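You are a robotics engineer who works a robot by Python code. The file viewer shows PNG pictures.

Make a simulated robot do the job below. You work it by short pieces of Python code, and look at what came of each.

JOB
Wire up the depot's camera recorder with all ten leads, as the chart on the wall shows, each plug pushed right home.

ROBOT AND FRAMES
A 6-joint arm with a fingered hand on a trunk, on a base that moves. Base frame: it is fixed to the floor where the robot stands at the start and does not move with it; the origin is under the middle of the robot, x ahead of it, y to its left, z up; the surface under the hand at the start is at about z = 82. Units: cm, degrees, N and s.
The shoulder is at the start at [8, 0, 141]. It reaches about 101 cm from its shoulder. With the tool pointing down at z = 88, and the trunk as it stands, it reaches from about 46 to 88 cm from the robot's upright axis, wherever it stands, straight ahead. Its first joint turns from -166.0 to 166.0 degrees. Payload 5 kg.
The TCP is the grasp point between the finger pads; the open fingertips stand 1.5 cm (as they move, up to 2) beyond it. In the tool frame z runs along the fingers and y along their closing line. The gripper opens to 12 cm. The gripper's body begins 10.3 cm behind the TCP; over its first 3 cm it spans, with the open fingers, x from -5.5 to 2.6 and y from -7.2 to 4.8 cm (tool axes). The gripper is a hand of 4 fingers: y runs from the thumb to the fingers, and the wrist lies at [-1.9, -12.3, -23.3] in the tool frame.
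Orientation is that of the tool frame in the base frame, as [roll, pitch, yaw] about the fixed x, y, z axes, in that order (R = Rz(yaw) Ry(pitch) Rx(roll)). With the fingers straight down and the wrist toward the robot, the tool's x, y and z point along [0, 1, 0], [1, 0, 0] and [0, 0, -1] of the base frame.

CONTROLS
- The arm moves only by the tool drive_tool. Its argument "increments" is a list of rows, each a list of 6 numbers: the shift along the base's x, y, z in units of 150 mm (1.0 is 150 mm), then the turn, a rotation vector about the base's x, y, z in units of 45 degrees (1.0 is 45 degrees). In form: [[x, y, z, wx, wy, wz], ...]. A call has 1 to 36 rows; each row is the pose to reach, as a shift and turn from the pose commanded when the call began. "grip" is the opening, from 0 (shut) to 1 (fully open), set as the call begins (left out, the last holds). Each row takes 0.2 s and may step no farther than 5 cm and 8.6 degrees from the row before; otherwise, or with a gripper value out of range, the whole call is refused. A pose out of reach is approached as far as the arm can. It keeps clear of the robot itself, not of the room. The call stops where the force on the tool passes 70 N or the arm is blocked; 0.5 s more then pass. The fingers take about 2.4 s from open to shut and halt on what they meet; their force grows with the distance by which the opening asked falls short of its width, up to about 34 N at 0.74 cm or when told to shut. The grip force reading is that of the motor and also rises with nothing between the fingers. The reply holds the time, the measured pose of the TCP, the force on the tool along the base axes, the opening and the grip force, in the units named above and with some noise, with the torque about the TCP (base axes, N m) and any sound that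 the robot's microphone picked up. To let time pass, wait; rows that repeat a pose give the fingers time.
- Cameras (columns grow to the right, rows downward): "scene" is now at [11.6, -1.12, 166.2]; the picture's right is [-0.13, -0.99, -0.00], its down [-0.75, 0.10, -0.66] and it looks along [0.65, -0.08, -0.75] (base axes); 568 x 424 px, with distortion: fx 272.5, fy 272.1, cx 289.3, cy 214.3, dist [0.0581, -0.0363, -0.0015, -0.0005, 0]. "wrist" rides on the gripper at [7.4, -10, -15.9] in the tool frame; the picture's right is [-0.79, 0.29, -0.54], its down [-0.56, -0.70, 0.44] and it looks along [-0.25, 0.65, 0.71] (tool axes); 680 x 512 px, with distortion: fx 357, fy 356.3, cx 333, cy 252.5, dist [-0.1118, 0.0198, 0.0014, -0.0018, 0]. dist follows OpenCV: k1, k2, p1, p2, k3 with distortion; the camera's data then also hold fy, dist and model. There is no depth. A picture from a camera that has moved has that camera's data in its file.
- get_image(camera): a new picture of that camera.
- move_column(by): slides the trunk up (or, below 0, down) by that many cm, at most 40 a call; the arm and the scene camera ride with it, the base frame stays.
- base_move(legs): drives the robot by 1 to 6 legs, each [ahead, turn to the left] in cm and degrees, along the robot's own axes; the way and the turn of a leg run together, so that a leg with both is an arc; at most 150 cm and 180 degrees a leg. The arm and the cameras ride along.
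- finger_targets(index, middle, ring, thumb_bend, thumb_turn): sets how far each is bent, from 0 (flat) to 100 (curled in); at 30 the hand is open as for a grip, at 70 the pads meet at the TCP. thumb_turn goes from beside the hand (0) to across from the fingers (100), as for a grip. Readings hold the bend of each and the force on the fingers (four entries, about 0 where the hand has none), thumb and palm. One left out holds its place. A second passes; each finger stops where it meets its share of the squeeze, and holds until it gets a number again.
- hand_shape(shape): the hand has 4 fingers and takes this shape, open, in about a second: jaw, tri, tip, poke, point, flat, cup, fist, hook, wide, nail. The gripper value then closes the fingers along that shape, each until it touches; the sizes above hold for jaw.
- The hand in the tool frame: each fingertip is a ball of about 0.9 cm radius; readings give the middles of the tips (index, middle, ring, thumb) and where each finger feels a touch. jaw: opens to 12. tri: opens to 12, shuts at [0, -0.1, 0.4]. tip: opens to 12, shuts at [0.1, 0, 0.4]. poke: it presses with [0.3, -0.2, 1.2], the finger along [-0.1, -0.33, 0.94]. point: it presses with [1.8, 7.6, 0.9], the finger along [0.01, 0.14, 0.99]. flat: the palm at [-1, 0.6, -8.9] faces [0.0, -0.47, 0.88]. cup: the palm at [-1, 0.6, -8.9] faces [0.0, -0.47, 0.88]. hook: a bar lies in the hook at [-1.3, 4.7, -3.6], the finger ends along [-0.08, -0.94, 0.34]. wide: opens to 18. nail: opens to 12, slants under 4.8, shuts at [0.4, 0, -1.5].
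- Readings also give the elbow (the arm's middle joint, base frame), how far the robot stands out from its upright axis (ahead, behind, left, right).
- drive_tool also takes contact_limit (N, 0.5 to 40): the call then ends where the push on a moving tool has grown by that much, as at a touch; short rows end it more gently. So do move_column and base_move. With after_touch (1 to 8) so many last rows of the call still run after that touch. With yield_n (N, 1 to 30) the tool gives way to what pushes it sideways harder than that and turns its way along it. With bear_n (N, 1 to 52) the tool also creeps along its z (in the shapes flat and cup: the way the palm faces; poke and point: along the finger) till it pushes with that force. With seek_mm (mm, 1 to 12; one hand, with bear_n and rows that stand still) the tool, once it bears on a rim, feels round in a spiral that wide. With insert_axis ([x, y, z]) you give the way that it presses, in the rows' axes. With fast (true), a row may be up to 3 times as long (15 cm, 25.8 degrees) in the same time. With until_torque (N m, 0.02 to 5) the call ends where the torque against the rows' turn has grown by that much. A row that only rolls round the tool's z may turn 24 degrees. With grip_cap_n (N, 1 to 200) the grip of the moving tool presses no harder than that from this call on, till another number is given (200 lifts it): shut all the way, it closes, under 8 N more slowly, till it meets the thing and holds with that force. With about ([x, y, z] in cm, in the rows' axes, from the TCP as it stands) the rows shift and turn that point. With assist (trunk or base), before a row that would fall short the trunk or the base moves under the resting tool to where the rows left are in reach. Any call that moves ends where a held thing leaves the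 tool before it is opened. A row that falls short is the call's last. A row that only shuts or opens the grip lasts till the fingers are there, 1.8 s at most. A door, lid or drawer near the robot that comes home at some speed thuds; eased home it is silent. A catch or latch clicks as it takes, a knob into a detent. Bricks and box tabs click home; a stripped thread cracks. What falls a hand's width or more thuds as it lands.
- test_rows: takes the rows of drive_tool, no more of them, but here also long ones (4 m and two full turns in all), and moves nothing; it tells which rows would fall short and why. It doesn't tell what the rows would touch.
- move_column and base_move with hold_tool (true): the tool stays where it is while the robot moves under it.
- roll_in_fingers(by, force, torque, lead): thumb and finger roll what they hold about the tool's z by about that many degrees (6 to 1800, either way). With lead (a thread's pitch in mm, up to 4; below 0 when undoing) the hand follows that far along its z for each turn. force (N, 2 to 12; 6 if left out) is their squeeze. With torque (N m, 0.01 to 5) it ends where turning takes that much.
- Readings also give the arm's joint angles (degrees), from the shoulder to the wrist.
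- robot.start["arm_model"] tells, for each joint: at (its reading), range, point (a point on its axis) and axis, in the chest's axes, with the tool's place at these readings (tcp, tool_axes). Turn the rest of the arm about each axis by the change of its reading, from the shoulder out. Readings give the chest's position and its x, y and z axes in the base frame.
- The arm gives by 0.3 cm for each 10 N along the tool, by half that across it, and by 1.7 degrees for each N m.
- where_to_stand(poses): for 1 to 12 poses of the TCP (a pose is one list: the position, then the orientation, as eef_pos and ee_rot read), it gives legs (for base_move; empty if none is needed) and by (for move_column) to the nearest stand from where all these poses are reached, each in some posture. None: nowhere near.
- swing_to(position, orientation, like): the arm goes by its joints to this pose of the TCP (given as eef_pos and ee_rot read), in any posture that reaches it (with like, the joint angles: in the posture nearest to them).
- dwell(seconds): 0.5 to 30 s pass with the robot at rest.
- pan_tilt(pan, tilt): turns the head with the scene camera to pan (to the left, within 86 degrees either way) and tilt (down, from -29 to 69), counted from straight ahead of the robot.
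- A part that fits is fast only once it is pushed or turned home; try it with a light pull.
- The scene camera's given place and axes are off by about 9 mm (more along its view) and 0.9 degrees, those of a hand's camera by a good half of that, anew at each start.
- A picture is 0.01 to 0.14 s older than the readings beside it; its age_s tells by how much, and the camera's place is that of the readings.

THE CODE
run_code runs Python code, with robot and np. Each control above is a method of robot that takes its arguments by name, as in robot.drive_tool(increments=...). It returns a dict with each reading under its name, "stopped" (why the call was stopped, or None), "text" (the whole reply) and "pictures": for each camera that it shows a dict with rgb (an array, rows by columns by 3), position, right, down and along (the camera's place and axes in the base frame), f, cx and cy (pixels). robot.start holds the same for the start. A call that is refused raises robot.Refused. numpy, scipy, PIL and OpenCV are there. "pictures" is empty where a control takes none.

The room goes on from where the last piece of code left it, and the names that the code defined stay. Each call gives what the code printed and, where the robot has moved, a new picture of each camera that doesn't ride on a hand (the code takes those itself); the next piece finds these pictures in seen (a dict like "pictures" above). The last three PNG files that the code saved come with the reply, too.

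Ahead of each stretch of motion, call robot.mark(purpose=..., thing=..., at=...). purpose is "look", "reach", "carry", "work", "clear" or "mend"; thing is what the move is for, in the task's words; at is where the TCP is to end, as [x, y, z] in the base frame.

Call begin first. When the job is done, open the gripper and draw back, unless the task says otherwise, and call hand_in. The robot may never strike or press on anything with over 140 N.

Request:
begin()

```text
The code runs in /workdir/runs/start0.
time_s: 0.0
eef_pos: [52.86, -27.45, 109.14]
ee_rot: [-180.0, 0.0, 90.1]
wrist_force: [0.3, -0.6, 0.2]
ft_torque: [0.02, -0.03, 0.0]
width: 11.98
grip_force: 0.1
shape: jaw
bend: [30.0, 30.0, 30.0, 30.0, 97.0]
finger forces: [0.1, 0.0, 0.0, 0.1, 0.1, 0.0]
fingertips: [[0.84, 6.88, 0.45], [-1.45, 6.9, 0.49], [-3.66, 6.93, 0.03], [0.04, -6.87, 0.24]]
joint angles: [42.1, 26.8, 0.0, 119.6, 26.3, -114.7, -24.1]
elbow: [24.24, -14.72, 106.59]
trunk travel left (down, up): [-68.9, 15.1]
robot x, y, heading: [-0.24, 0.01, -0.1]
stands out: [62.0, 29.6, 33.8, 34.7]
chest position: [-0.05, 0.02, 141.09]
chest axes: [[1.0, 0.0, -0.0001], [0.0, 1.0, 0.0001], [0.0001, -0.0001, 1.0]]
head pan, tilt: [-7.3, 48.8]
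at 0 s; pictures: scene
```

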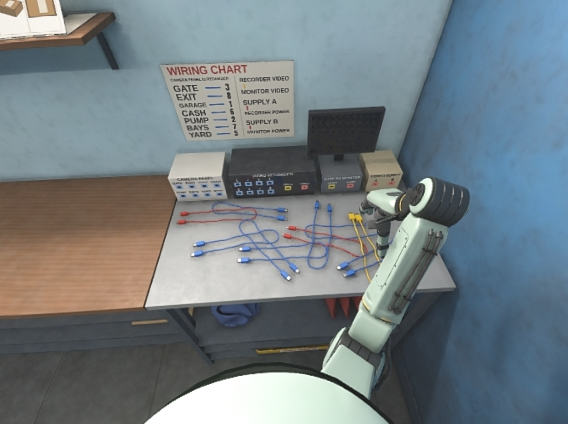

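```python
from PIL import Image
import cv2, json
print(robot.start.keys())
for k,v in robot.start.items():
    if k!='pictures': print(k, v)
print({c:{k:v for k,v in p.items() if k!='rgb'} for c,p in robot.start['pictures'].items()})
s=robot.get_image(camera='scene'); w=robot.get_image(camera='wrist')
print(s.keys())
ps=s['pictures']['scene']; pw=w['pictures']['wrist']
print({k:v for k,v in pw.items() if k!='rgb'})
Image.fromarray(pw['rgb']).save('w.png')
Image.fromarray(ps['rgb'][50:200,150:420]).resize((1350,750),Image.BICUBIC).save('s1.png')
Image.fromarray(ps['rgb'][150:310,150:420]).resize((1350,800),Image.BICUBIC).save('s2.png')
```

```text
dict_keys(['stopped', 'text', 'time_s', 'eef_pos', 'ee_rot', 'wrist_force', 'ft_torque', 'width', 'grip_force', 'shape', 'bend', 'finger forces', 'fingertips', 'joint angles', 'elbow', 'trunk travel left (down, up)', 'robot x, y, heading', 'stands out', 'chest position', 'chest axes', 'head pan, tilt', 'pictures', 'arm_model'])
stopped None
text time_s: 0.0
eef_pos: [52.86, -27.45, 109.14]
ee_rot: [-180.0, 0.0, 90.1]
wrist_force: [0.3, -0.6, 0.2]
ft_torque: [0.02, -0.03, 0.0]
width: 11.98
grip_force: 0.1
shape: jaw
bend: [30.0, 30.0, 30.0, 30.0, 97.0]
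finger forces: [0.1, 0.0, 0.0, 0.1, 0.1, 0.0]
fingertips: [[0.84, 6.88, 0.45], [-1.45, 6.9, 0.49], [-3.66, 6.93, 0.03], [0.04, -6.87, 0.24]]
joint angles: [42.1, 26.8, 0.0, 119.6, 26.3, -114.7, -24.1]
elbow: [24.24, -14.72, 106.59]
trunk travel left (down, up): [-68.9, 15.1]
robot x, y, heading: [-0.24, 0.01, -0.1]
stands out: [62.0, 29.6, 33.8, 34.7]
chest position: [-0.05, 0.02, 141.09]
chest axes: [[1.0, 0.0, -0.0001], [0.0, 1.0, 0.0001], [0.0001, -0.0001, 1.0]]
head pan, tilt: [-7.3, 48.8]
time_s 0.0
eef_pos [52.86, -27.45, 109.14]
ee_rot [-180.0, 0.0, 90.1]
wrist_force [0.3, -0.6, 0.2]
ft_torque [0.02, -0.03, 0.0]
width 11.98
grip_force 0.1
shape jaw
bend [30.0, 30.0, 30.0, 30.0, 97.0]
finger forces [0.1, 0.0, 0.0, 0.1, 0.1, 0.0]
fingertips [[0.84, 6.88, 0.45], [-1.45, 6.9, 0.49], [-3.66, 6.93, 0.03], [0.04, -6.87, 0.24]]
joint angles [42.1, 26.8, 0.0, 119.6, 26.3, -114.7, -24.1]
elbow [24.24, -14.72, 106.59]
trunk travel left (down, up) [-68.9, 15.1]
robot x, y, heading [-0.24, 0.01, -0.1]
stands out [62.0, 29.6, 33.8, 34.7]
chest position [-0.05, 0.02, 141.09]
chest axes [[1.0, 0.0, -0.0001], [0.0, 1.0, 0.0001], [0.0001, -0.0001, 1.0]]
head pan, tilt [-7.3, 48.8]
arm_model {'at': [42.09, 26.81, 0.0, 119.57, 26.34, -114.69, -24.13], 'range': [[-164.0, 164.0], [-66.0, 124.0], [0.0, 0.0], [2.0, 147.0], [-164.0, 164.0], [-115.0, 115.0], [-172.0, 172.0]], 'point': [[7.99, 0.02, 10.51], [7.99, 0.01, 0.01], [12.08, -3.68, -10.89], [24.18, -14.61, -34.58], [31.04, -20.81, -27.66], [40.54, -29.39, -8.42], [44.75, -29.39, -14.01]], 'axis': [[0.0001, -0.0001, -1.0], [-0.6703, -0.7421, 0.0], [0.0, 0.0, 0.0], [-0.6703, -0.7421, 0.0], [0.4108, -0.3711, 0.8328], [-0.3266, -0.9127, -0.2456], [0.6018, -0.0004, -0.7987]], 'slides': [False, False, False, False, False, False, False],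 'tcp': [52.83, -27.46, -31.72], 'tool_axes': [[0.0001, 1.0, -0.0005], [1.0, -0.0001, -0.0001], [-0.0001, -0.0005, -1.0]]}
{'scene': {'position': array([ 11.6 ,  -1.12, 166.2 ]), 'right': array([-1.269e-01, -9.919e-01, -1.000e-04]), 'down': array([-0.7464,  0.0955, -0.6586]), 'along': array([ 0.6533, -0.0835, -0.7524]), 'f': 272.5, 'cx': 289.3, 'cy': 214.3, 'fy': 272.1, 'dist': array([ 0.0581, -0.0363, -0.0015, -0.0005,  0.    ]), 'model': 'radial', 'age_s': 0.036}, 'wrist': {'position': array([ 42.76, -20.1 , 125.1 ]), 'right': array([ 0.2885, -0.7884,  0.5434]), 'down': array([-0.6994, -0.561 , -0.4427]), 'along': array([ 0.654 , -0.2524, -0.7132]), 'f': 357.0, 'cx': 333.0, 'cy': 252.5, 'fy': 356.3, 'dist': array([-0.1118,  0.0198,  0.0014, -0.0018,  0.    ]), 'model': 'radial', 'age_s': 0.045}}
dict_keys(['stopped', 'text', 'taken', 'pictures'])
{'position': array([ 42.76, -20.1 , 125.1 ]), 'right': array([ 0.2885, -0.7884,  0.5434]), 'down': array([-0.6994, -0.561 , -0.4427]), 'along': array([ 0.654 , -0.2524, -0.7132]), 'f': 357.0, 'cx': 333.0, 'cy': 252.5, 'fy': 356.3, 'dist': array([-0.1118,  0.0198,  0.0014, -0.0018,  0.    ]), 'model': 'radial', 'age_s': 0.045}
at 0 s; pictures: w.png, s1.png, s2.png
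```

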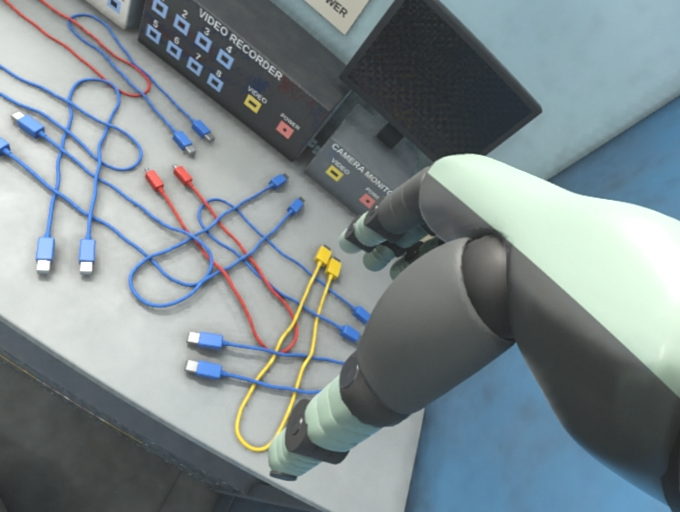

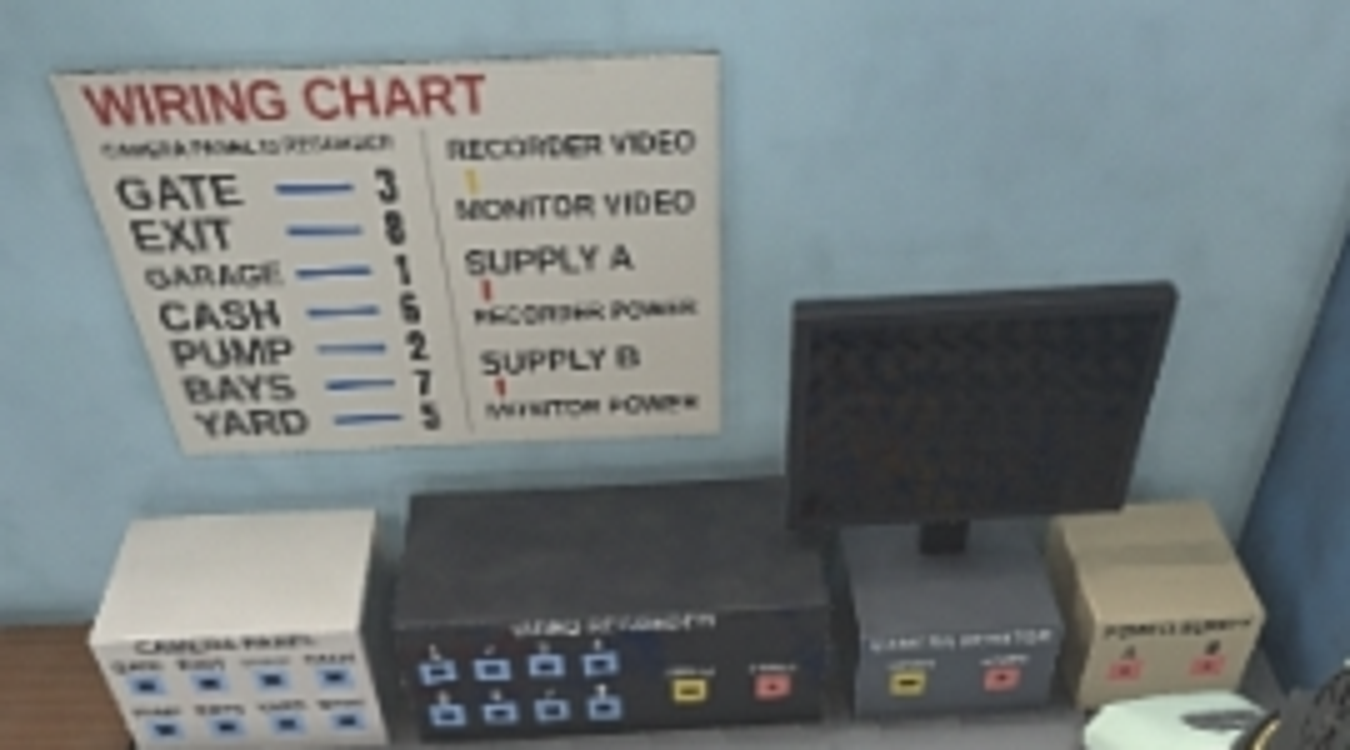

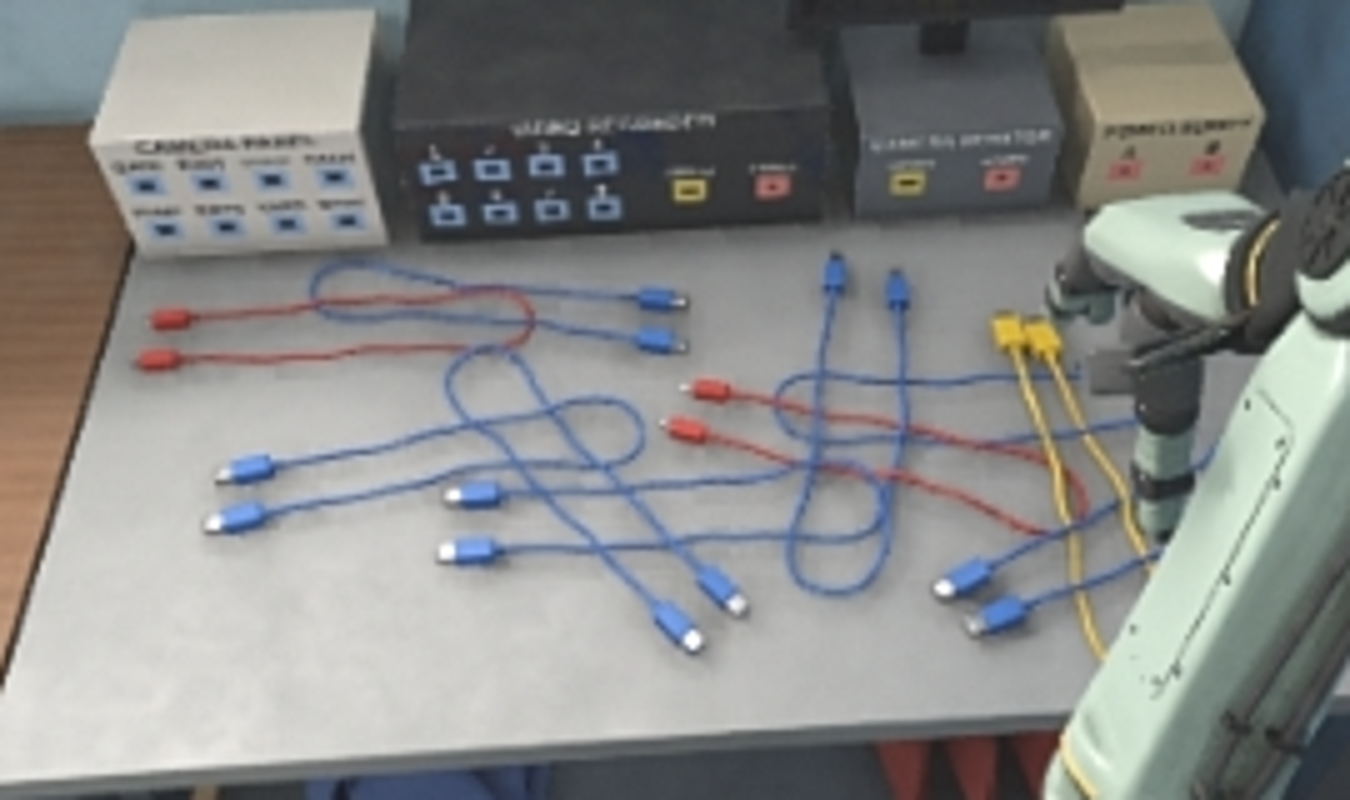

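```python
import os, pickle, time
from scipy.spatial.transform import Rotation as Rot
from scipy.optimize import least_squares
from PIL import ImageDraw
np.set_printoptions(precision=3,suppress=True,linewidth=160)
def camR(p):
    R=np.array([p['right'],p['down'],p['along']],float).T
    u,_,vt=np.linalg.svd(R); return u@vt
def Kof(p): return np.array([[p['f'],0,p['cx']],[0,p['fy'],p['cy']],[0,0,1.]])
def proj(p,X):
    X=np.asarray(X,float); sh=X.shape[:-1]
    c=(X.reshape(-1,3)-p['position'])@camR(p)
    z=np.maximum(c[:,2],1e-3)
    x=c[:,0]/z;y=c[:,1]/z;r2=x*x+y*y
    k1,k2,p1,p2,k3=p['dist']
    r2c=np.minimum(r2,2.2)
    d=1+k1*r2c+k2*r2c**2
    xd=x*d+2*p1*x*y+p2*(r2+2*x*x); yd=y*d+p1*(r2+2*y*y)+2*p2*x*y
    return np.stack([xd*p['f']+p['cx'],yd*p['fy']+p['cy']],-1).reshape(sh+(2,))
def ray(p,uv):
    uv=np.asarray(uv,float).reshape(-1,1,2)
    n=cv2.undistortPointsIter(uv,Kof(p),np.array(p['dist'],float),None,None,(3,50,1e-9)).reshape(-1,2)
    d=np.c_[n,np.ones(len(n))]@camR(p).T
    return d/np.linalg.norm(d,axis=1,keepdims=True)
def onplane(p,uv,val,ax=2):
    d=ray(p,uv); t=(val-p['position'][ax])/d[:,ax]
    return p['position']+d*t[:,None]
def grab(cam,n=6):
    ims=[]
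    for i in range(n):
        r=robot.get_image(camera=cam); p=r['pictures'][cam]; ims.append(p['rgb'].astype(np.float32))
    p=dict(p); p['rgb']=np.clip(np.mean(ims,0)+.5,0,255).astype(np.uint8); p['position']=np.array(p['position'],float)
    return p
def warp(p,O,U,V,w,h,s):
    uu,vv=np.meshgrid(np.arange(int(w*s))/s,np.arange(int(h*s))/s)
    X=np.array(O,float)+uu[...,None]*np.array(U,float)+vv[...,None]*np.array(V,float)
    m=proj(p,X).astype(np.float32)
    return cv2.remap(p['rgb'],m[...,0],m[...,1],cv2.INTER_CUBIC)
def top(p,x0,x1,y0,y1,z,s,name=None,step=5):
    im=Image.fromarray(warp(p,[x1,y1,z],[0,-1,0],[-1,0,0],y1-y0,x1-x0,s)); d=ImageDraw.Draw(im,'RGBA')
    for x in np.arange(np.ceil(x0/step)*step,x1,step):
        d.line([(0,(x1-x)*s),(im.width,(x1-x)*s)],fill=(0,0,0,45)); d.text((2,(x1-x)*s),'%g'%x,fill=(0,120,0,255))
    for y in np.arange(np.ceil(y0/step)*step,y1,step):
        d.line([((y1-y)*s,0),((y1-y)*s,im.height)],fill=(0,0,0,45)); d.text(((y1-y)*s+2,im.height-12),'%g'%y,fill=(0,120,0,255))
    if name: im.save(name)
    return im
def crop(p,u0,v0,u1,v1,k,name=None):
    im=Image.fromarray(cv2.resize(p['rgb'][v0:v1,u0:u1],None,fx=k,fy=k,interpolation=cv2.INTER_CUBIC))
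    if name: im.save(name)
    return im
S0=grab('scene',12); W0=grab('wrist',12)
print(robot.get_image(camera='scene')['text'], robot.get_image(camera='scene')['taken'])
top(S0,35,100,-55,45,82.4,14,'a.png'); top(W0,35,100,-55,45,82.4,14,'b.png')
crop(W0,0,0,400,330,3.5,'c.png')
```

```text
taken
at 0 s; pictures: a.png, b.png, c.png
```

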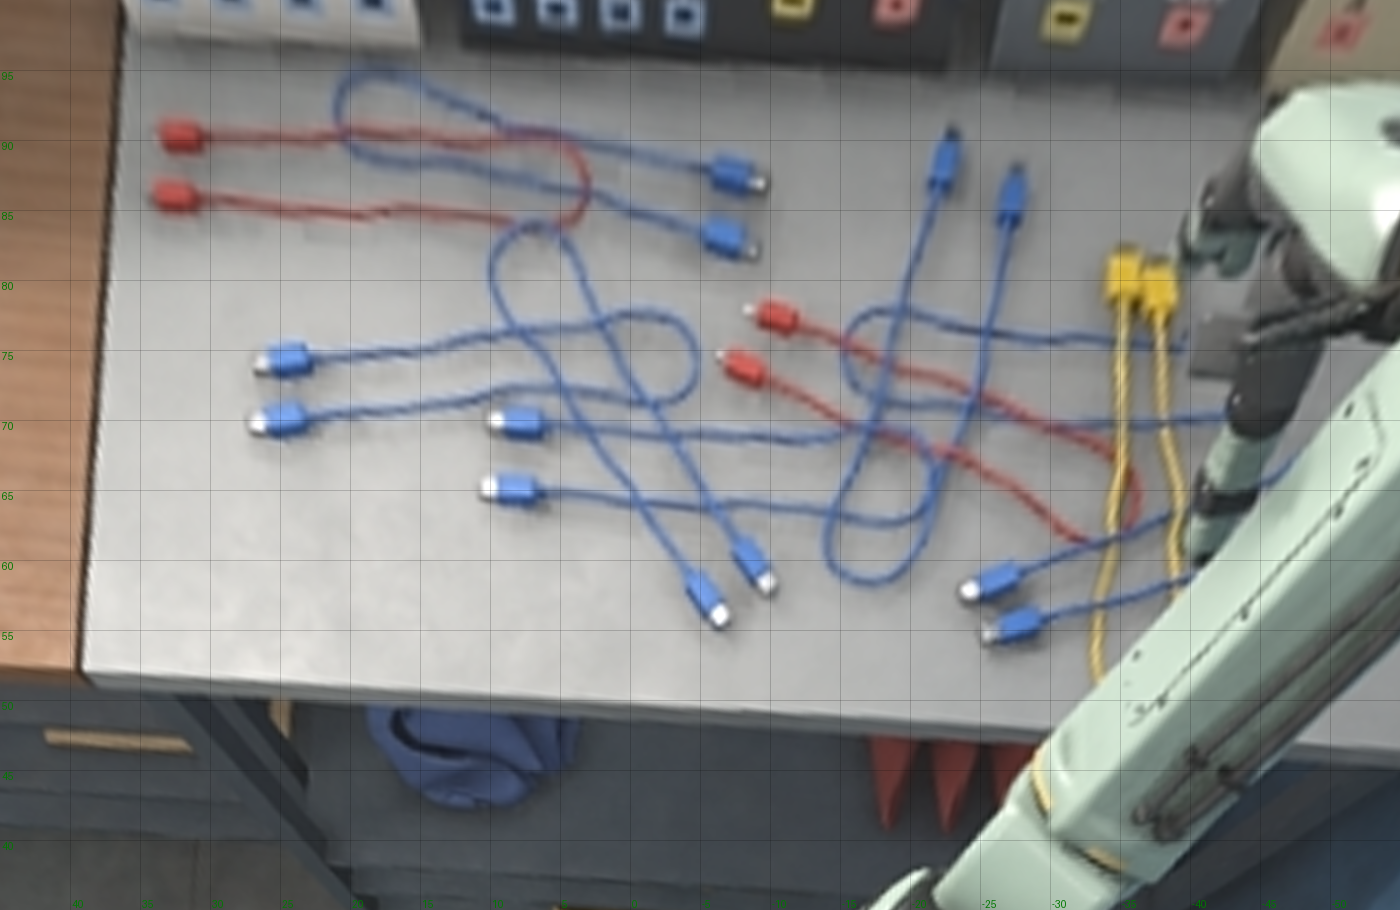

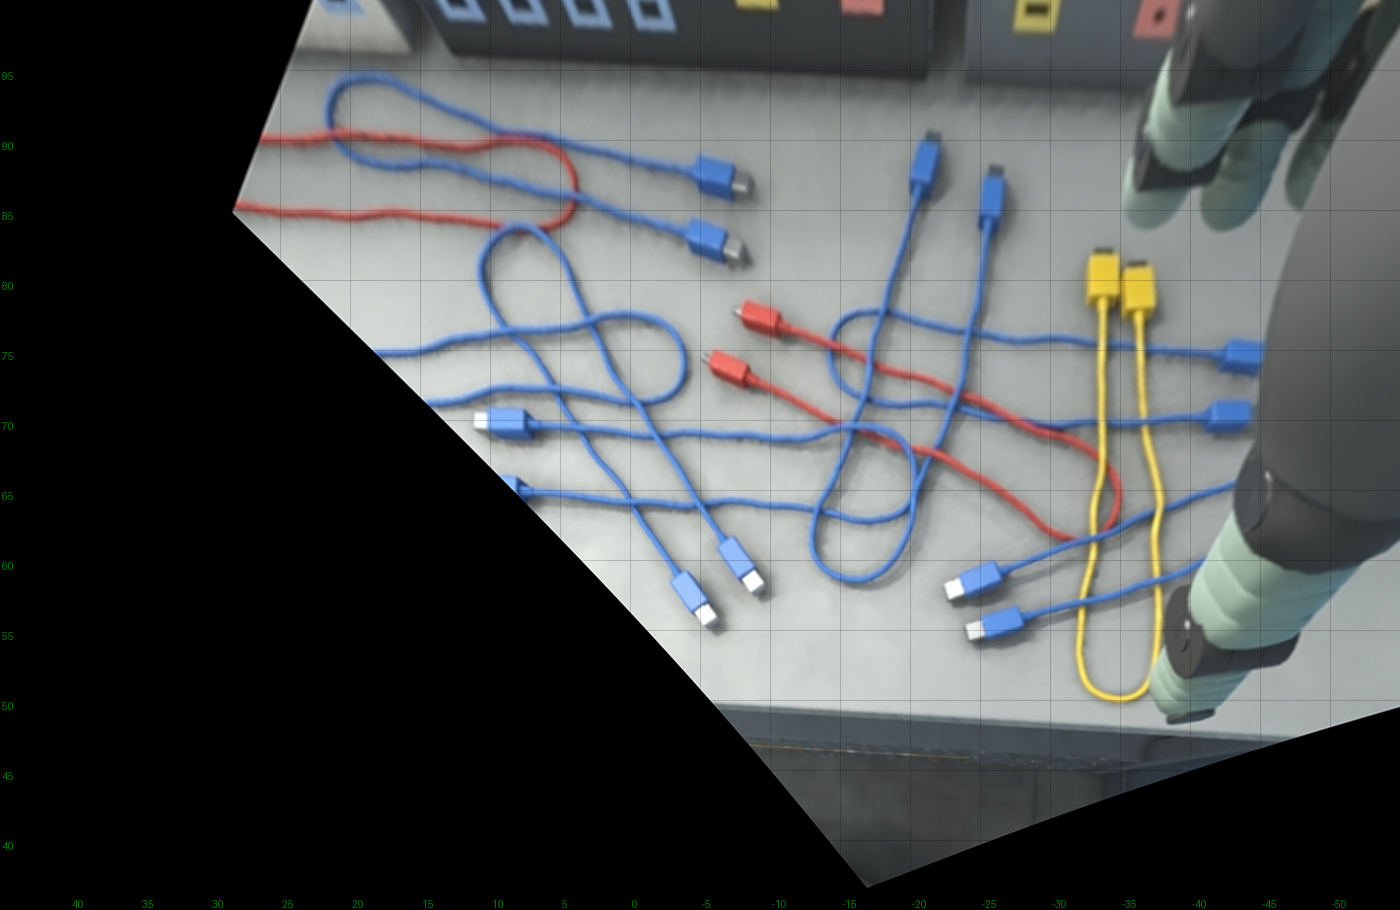

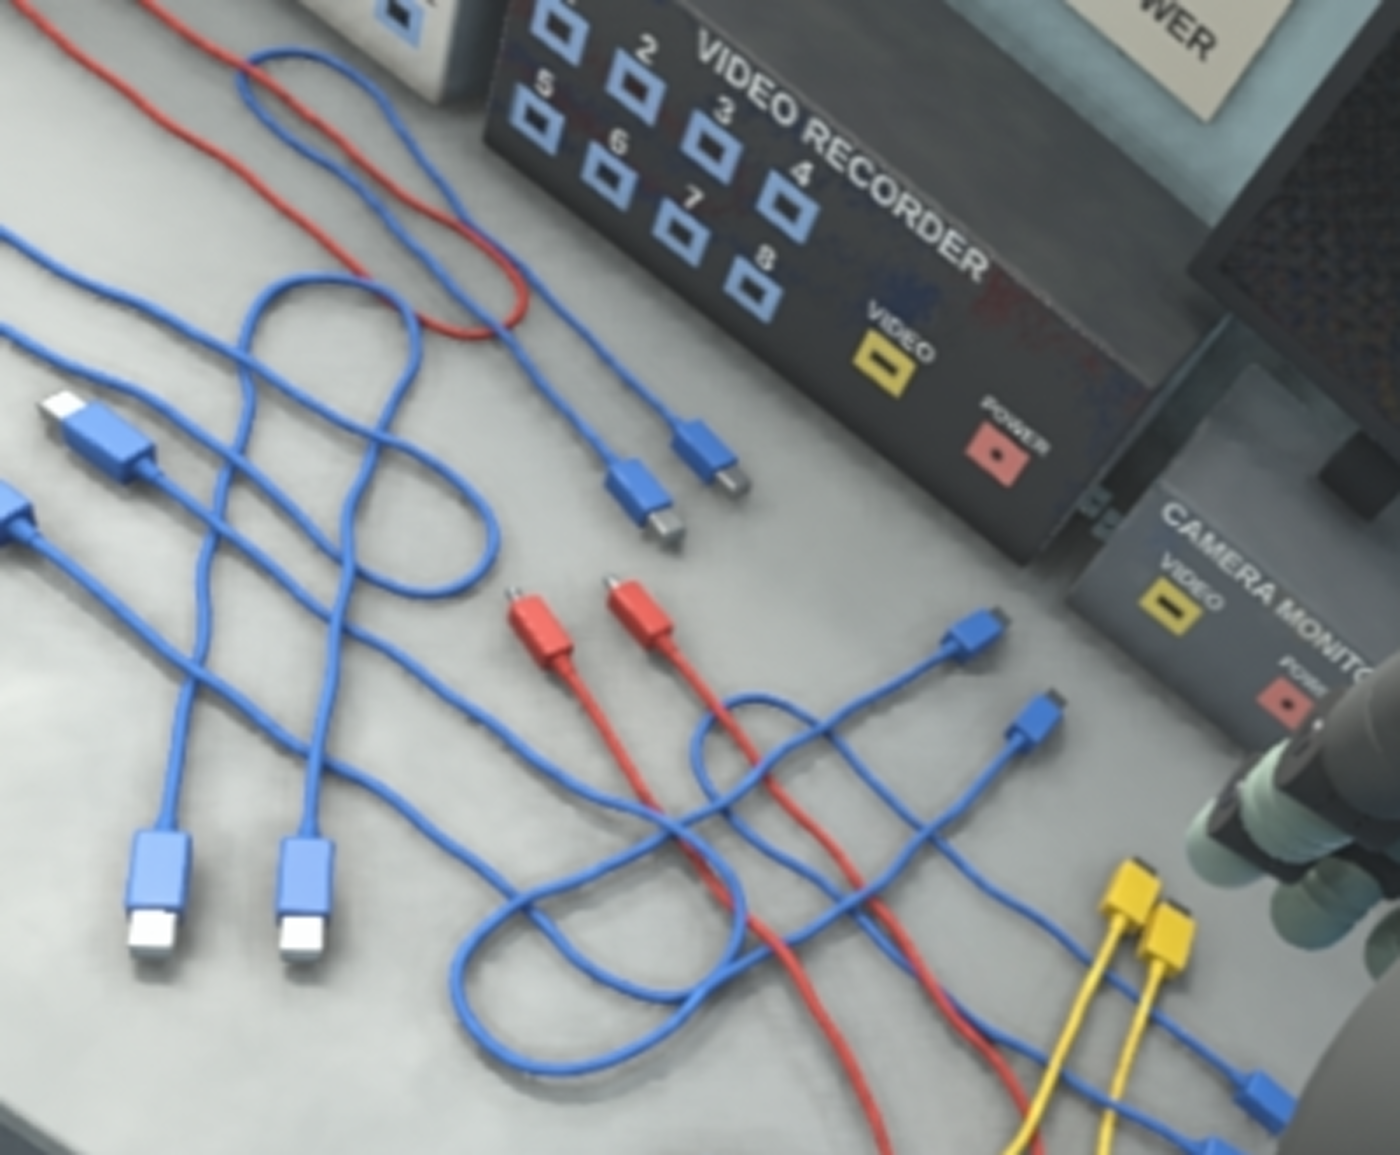

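```python
AM=robot.start['arm_model']
JI=[0,1,3,4,5,6]
Q0=np.array(AM['at'])[JI]; PT=np.array(AM['point'])[JI]; AX=np.array(AM['axis'])[JI]; AX/=np.linalg.norm(AX,axis=1,keepdims=True)
RG=np.array(AM['range'])[JI]; T0=np.array(AM['tcp']); R0=np.array(AM['tool_axes']).T
u,_,vt=np.linalg.svd(R0); R0=u@vt
def rv(a,t):
    K=np.array([[0,-a[2],a[1]],[a[2],0,-a[0]],[-a[1],a[0],0]]); return np.eye(3)+np.sin(t)*K+(1-np.cos(t))*K@K
def Rz(d): return rv([0,0,1],np.radians(d))
def fk(q):
    R=np.eye(3); t=np.zeros(3); P=[];A=[]
    for i in range(6):
        P.append(R@PT[i]+t); A.append(R@AX[i])
        Ri=rv(AX[i],np.radians(q[i]-Q0[i])); t=t+R@(PT[i]-Ri@PT[i]); R=R@Ri
    return R@T0+t,R@R0,np.array(P),np.array(A)
def ik(p,R,q,chest,it=40):
    C=Rz(chest[3]); p=C.T@(np.array(p)-chest[:3]); R=C.T@R; q=np.array(q,float)
    for k in range(it):
        t,Rq,P,A=fk(q); e=np.r_[p-t,20*Rot.from_matrix(R@Rq.T).as_rotvec()]
        if np.linalg.norm(e)<0.01: break
        J=np.r_[np.cross(A,t-P).T,20*A.T]
        dq=np.degrees(np.linalg.solve(J.T@J+0.5*np.eye(6),J.T@e)); m=np.abs(dq).max()
        if m>20: dq*=20/m
        q=np.clip(q+dq,RG[:,0],RG[:,1])
    return q,np.linalg.norm(e),C@P[2]+chest[:3],C@P[4]+chest[:3]
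def toolR(yaw,tilt,sgn=1):
    d=np.array([np.cos(np.radians(yaw)),np.sin(np.radians(yaw)),0]); z=np.array([0,0,1.]); s,c=np.sin(np.radians(tilt)),np.cos(np.radians(tilt))
    Z=s*d-c*z; X=sgn*(c*d+s*z); return np.c_[X,np.cross(Z,X),Z]
def rpy(R): return Rot.from_matrix(R).as_euler('xyz',degrees=True)
def Rof(e): return Rot.from_euler('xyz',e,degrees=True).as_matrix()
print(fk(Q0)[:2]); 
for j4 in (2,10,20,30,45):
    q=Q0.copy(); q[2]=j4; P=fk(q)[2]; print(j4,np.linalg.norm(P[4]-P[1]))
# device fronts: bottom corners on the bench, from the scene picture
def sc(u,v): return [150+(u+.5)/5-.5,150+(v+.5)/5-.5]
for n,uv in dict(pL=(140,256),pR=(386,245),rL=(420,241),rR=(822,222),mL=(855,220),mR=(1050,208),sL=(1080,205)).items(): print(n,onplane(S0,sc(*uv),82)[0])
O=np.array([96.3,0,0]); U=np.array([-0.043,-1,0]); U/=np.linalg.norm(U)
warpi=warp(S0,O-45*U+[0,0,125],U,[0,0,-1],110,45,13); Image.fromarray(warpi).save('a.png')
warpi=warp(W0,O-45*U+[0,0,105],U,[0,0,-1],110,25,13); Image.fromarray(warpi).save('b.png')
top(S0,-10,120,-90,60,82,8,'c.png',10)
```

```text
(array([ 52.83, -27.46, -31.72]), array([[ 0.   ,  1.   , -0.   ],
       [ 1.   , -0.   , -0.   ],
       [-0.001, -0.   , -1.   ]]))
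2 74.82617893835703
10 75.09527319970887
20 74.92125020885288
30 74.18159847332471
45 72.0253831840173
pL [98.269 35.66  82.   ]
pR [97.041 15.103 82.   ]
rL [97.167 12.214 82.   ]
rR [ 95.087 -22.721  82.   ]
mL [ 94.961 -25.641  82.   ]
mR [ 94.213 -42.983  82.   ]
sL [ 94.237 -45.705  82.   ]
at 0 s; pictures: a.png, b.png, c.png
```

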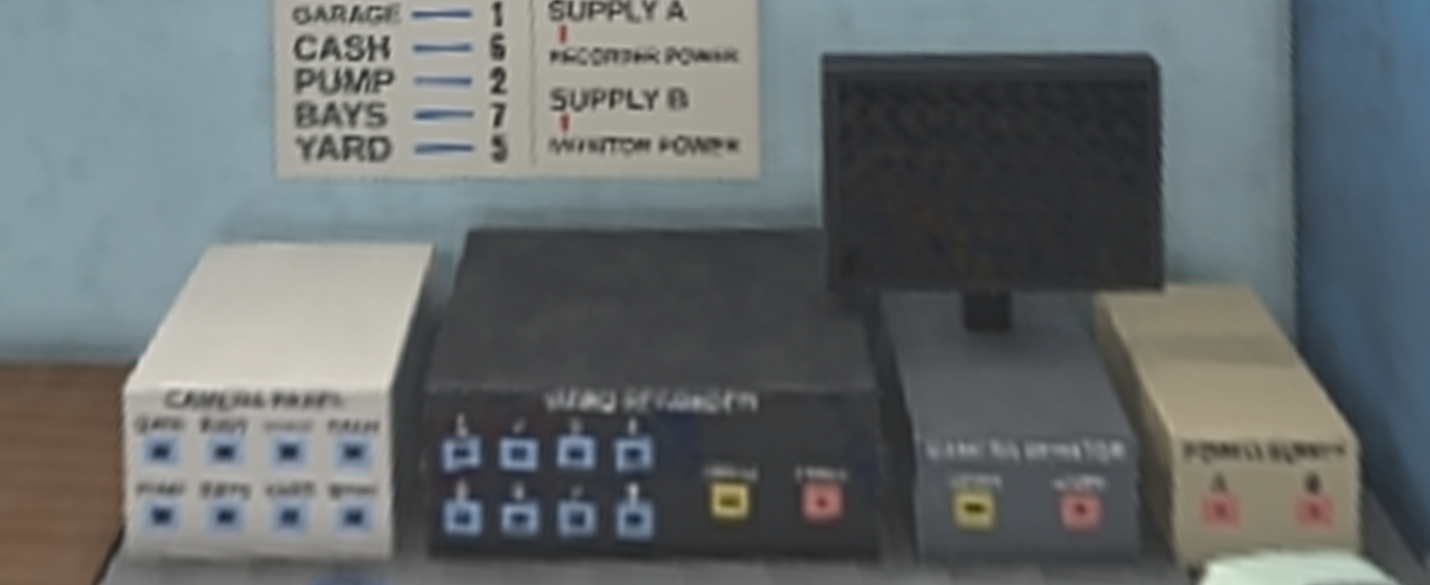

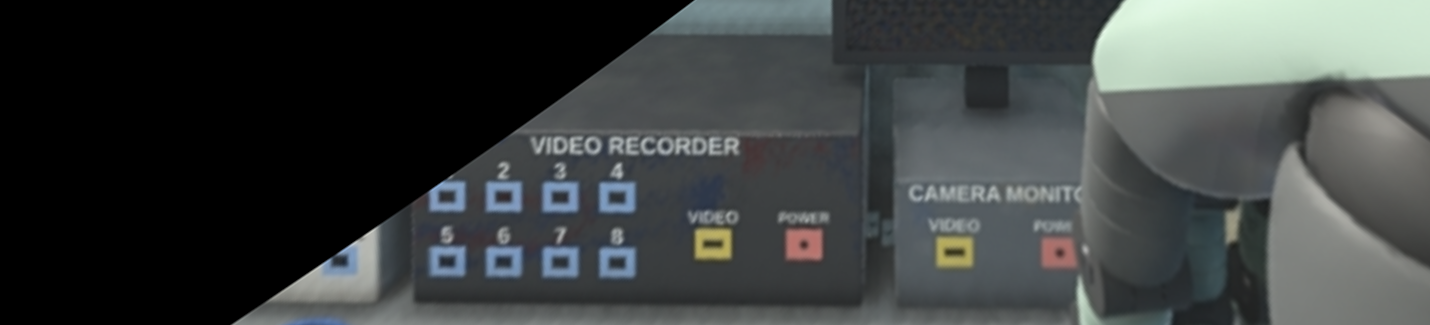

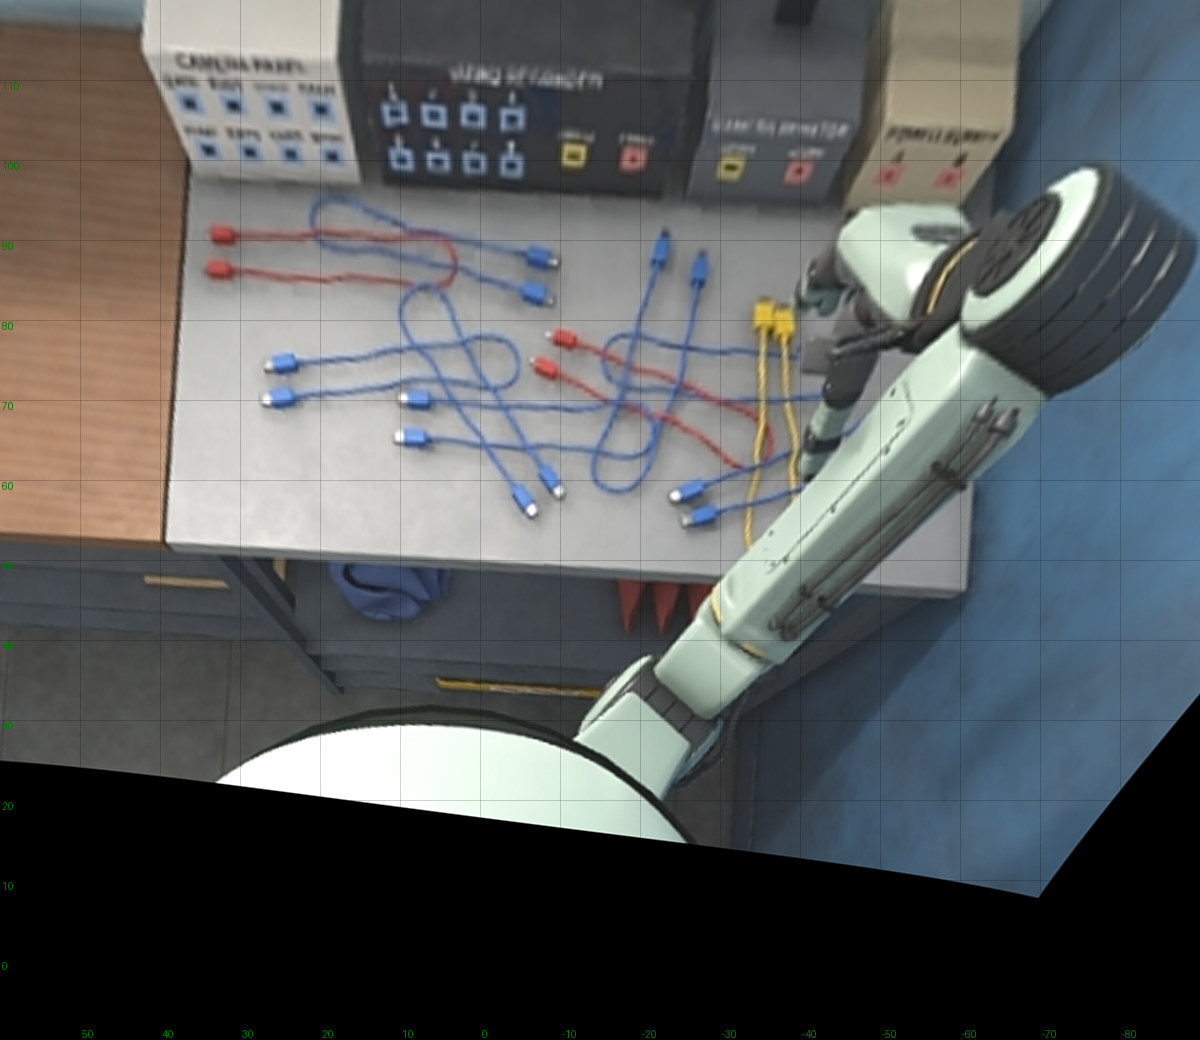

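```python
for i in range(3):
    p=robot.get_image(camera='wrist')['pictures']['wrist']; print(p['position'],p['along'],p['age_s'])
ST=dict(robot.start); LOG=[]
def upd(r,show=True):
    global ST
    ST=r; LOG.append({k:v for k,v in r.items() if k!='pictures'})
    if show: brief(r)
    return r
def brief(r):
    print('t',r['time_s'],'pos',r['eef_pos'],'rot',r['ee_rot'],'F',r['wrist_force'],'T',r['ft_torque'],'w',r['width'],'gf',r['grip_force'],'ff',r.get('finger forces'),'q',r['joint angles'],'STOP:',r['stopped'])
    known=set(robot.start.keys())
    for k,v in r.items():
        if k not in known: print('   ',k,':',v)
robot.mark(purpose='reach',thing='red power lead',at=[68,-27.5,99])
r=upd(robot.base_move(legs=[[15,0]])); print(r['text'])
r=upd(robot.move_column(by=-9)); 
r=upd(robot.hand_shape(shape='tip')); print(r['text'])
W1=grab('wrist'); S1=grab('scene')
crop(W1,0,0,680,512,2,'a.png')
```

```text
[ 42.76 -20.1  125.1 ] [ 0.654 -0.252 -0.713] 0.045
[ 42.76 -20.1  125.1 ] [ 0.654 -0.252 -0.713] 0.045
[ 42.76 -20.1  125.1 ] [ 0.654 -0.252 -0.713] 0.045
t 1.3 pos [68.22, -27.68, 109.01] rot [-179.6, 0.0, 89.9] F [0.3, 0.0, -1.0] T [0.01, 0.07, 0.02] w 12.0 gf 0.1 ff [0.1, 0.0, 0.0, 0.1, 0.0, 0.1] q [42.0, 26.9, 0.0, 119.5, 26.3, -114.8, -24.1] STOP: None
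time_s: 1.3
eef_pos: [68.22, -27.68, 109.01]
ee_rot: [-179.6, 0.0, 89.9]
wrist_force: [0.3, 0.0, -1.0]
ft_torque: [0.01, 0.07, 0.02]
width: 12.0
grip_force: 0.1
shape: jaw
bend: [30.0, 30.0, 30.0, 30.0, 97.0]
finger forces: [0.1, 0.0, 0.0, 0.1, 0.0, 0.1]
fingertips: [[0.84, 6.88, 0.45], [-1.45, 6.9, 0.49], [-3.66, 6.93, 0.03], [0.04, -6.87, 0.24]]
joint angles: [42.0, 26.9, 0.0, 119.5, 26.3, -114.8, -24.1]
elbow: [39.23, -14.42, 106.41]
trunk travel left (down, up): [-68.9, 15.1]
robot x, y, heading: [14.99, 0.16, 0.0]
stands out: [62.4, 29.6, 33.8, 34.7]
chest position: [15.63, -0.03, 140.91]
chest axes: [[1.0, -0.0013, -0.0039], [0.0013, 1.0, 0.0001], [0.0039, -0.0001, 1.0]]
head pan, tilt: [-7.3, 48.8]
t 3.0 pos [67.91, -27.58, 100.27] rot [-179.9, 0.0, 89.8] F [-1.2, -0.4, 0.2] T [0.02, -0.02, 0.02] w 12.0 gf 0.1 ff [0.0, 0.0, 0.0, 0.0, 0.0, 0.0] q [42.1, 26.9, 0.0, 119.5, 26.3, -114.7, -24.1] STOP: None
t 3.9 pos [67.89, -27.54, 100.25] rot [-179.9, 0.0, 89.8] F [-0.6, -0.3, -0.1] T [0.02, -0.03, -0.03] w 11.29 gf 0.0 ff [0.0, 0.0, 0.1, 0.0, 0.0, 0.1] q [42.1, 26.9, 0.0, 119.5, 26.3, -114.7, -24.1] STOP: None
time_s: 3.9
eef_pos: [67.89, -27.54, 100.25]
ee_rot: [-179.9, 0.0, 89.8]
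wrist_force: [-0.6, -0.3, -0.1]
ft_torque: [0.02, -0.03, -0.03]
width: 11.29
grip_force: 0.0
shape: tip
bend: [31.0, 92.0, 92.0, 30.0, 97.0]
finger forces: [0.0, 0.0, 0.1, 0.0, 0.0, 0.1]
fingertips: [[-0.06, 6.79, 0.27], [-1.04, -0.4, -5.26], [-3.32, -0.9, -5.83], [0.01, -7.01, 0.23]]
joint angles: [42.1, 26.9, 0.0, 119.5, 26.3, -114.7, -24.1]
elbow: [39.24, -14.77, 97.5]
trunk travel left (down, up): [-59.9, 24.1]
robot x, y, heading: [14.99, 0.16, 0.0]
stands out: [60.8, 29.6, 33.8, 34.7]
chest position: [15.06, -0.03, 131.98]
chest axes: [[1.0, -0.0013, 0.0], [0.0013, 1.0, 0.0001], [0.0, -0.0001, 1.0]]
head pan, tilt: [-7.3, 48.8]
at 5 s; pictures: scene, a.png
```

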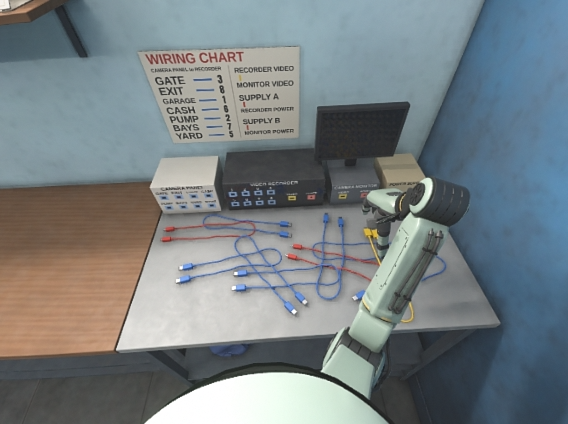

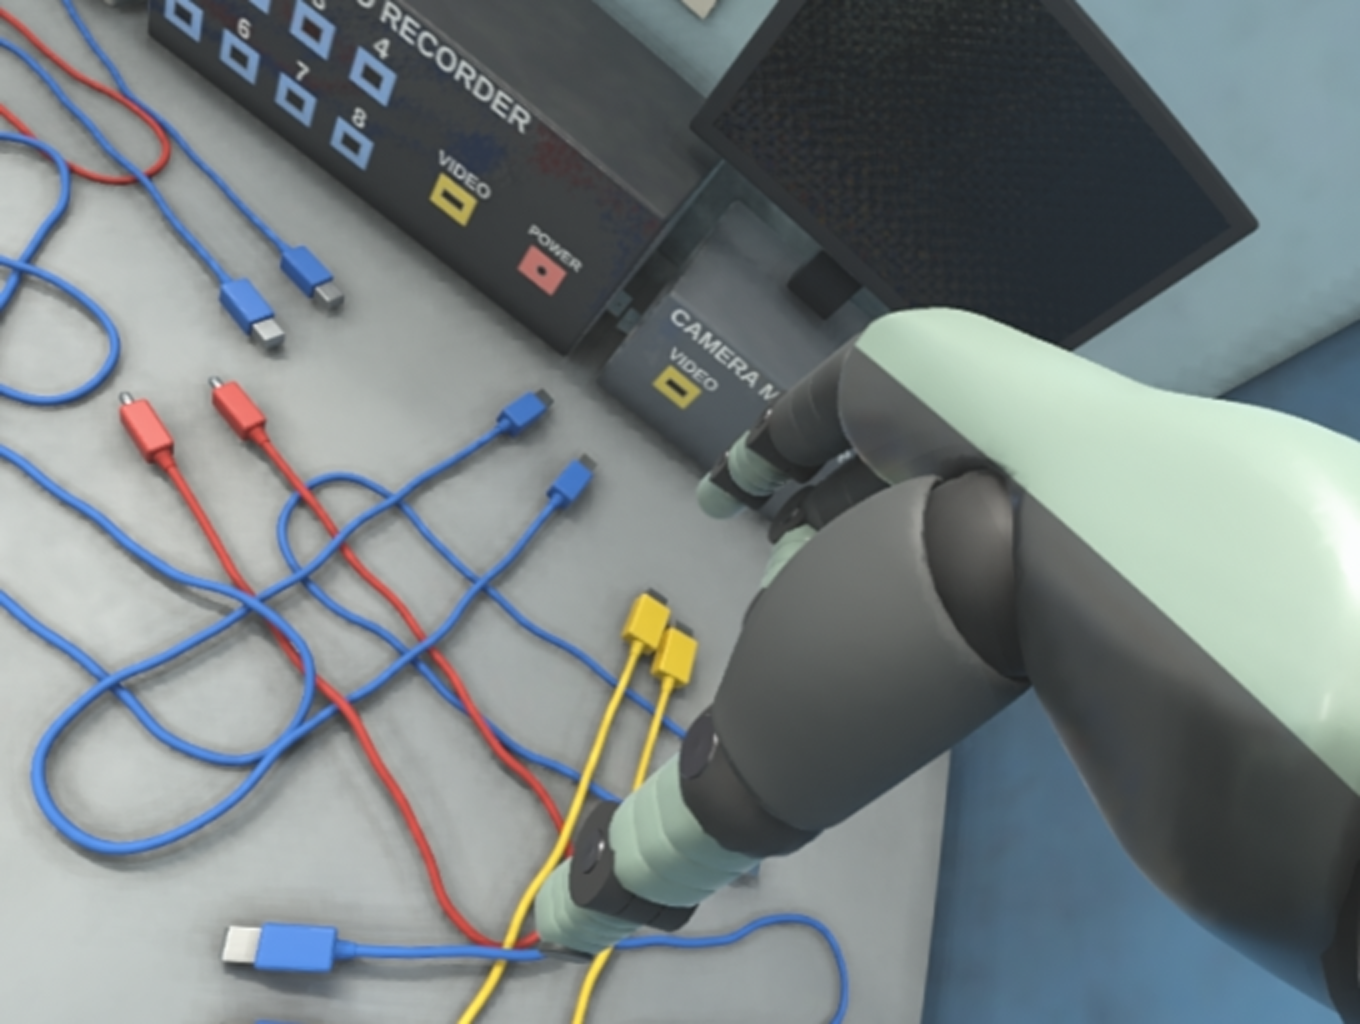

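```python
def tile(ims,name,cols=None):
    ims=[Image.fromarray(i) if isinstance(i,np.ndarray) else i for i in ims]
    cols=cols or len(ims); rows=(len(ims)+cols-1)//cols
    w=max(i.width for i in ims); h=max(i.height for i in ims)
    o=Image.new('RGB',(w*cols,h*rows))
    for k,i in enumerate(ims): o.paste(i,((k%cols)*w,(k//cols)*h))
    o.save(name)
def zc(p,u,v,r=35,k=7): 
    u=int(np.clip(u,r,p['rgb'].shape[1]-r)); v=int(np.clip(v,r,p['rgb'].shape[0]-r)); return crop(p,u-r,v-r,u+r,v+r,k)
tile([zc(W1,143,474),zc(W1,140,148),zc(W1,92,208,40,6),zc(W1,330,322),zc(W1,250,118,45,5.4),zc(W1,160,58)],'a.png',3)
tile([zc(W0,65,255),zc(W0,30,125),zc(W0,205,355)],'b.png',3)
```

```text
at 5 s; pictures: a.png, b.png
```

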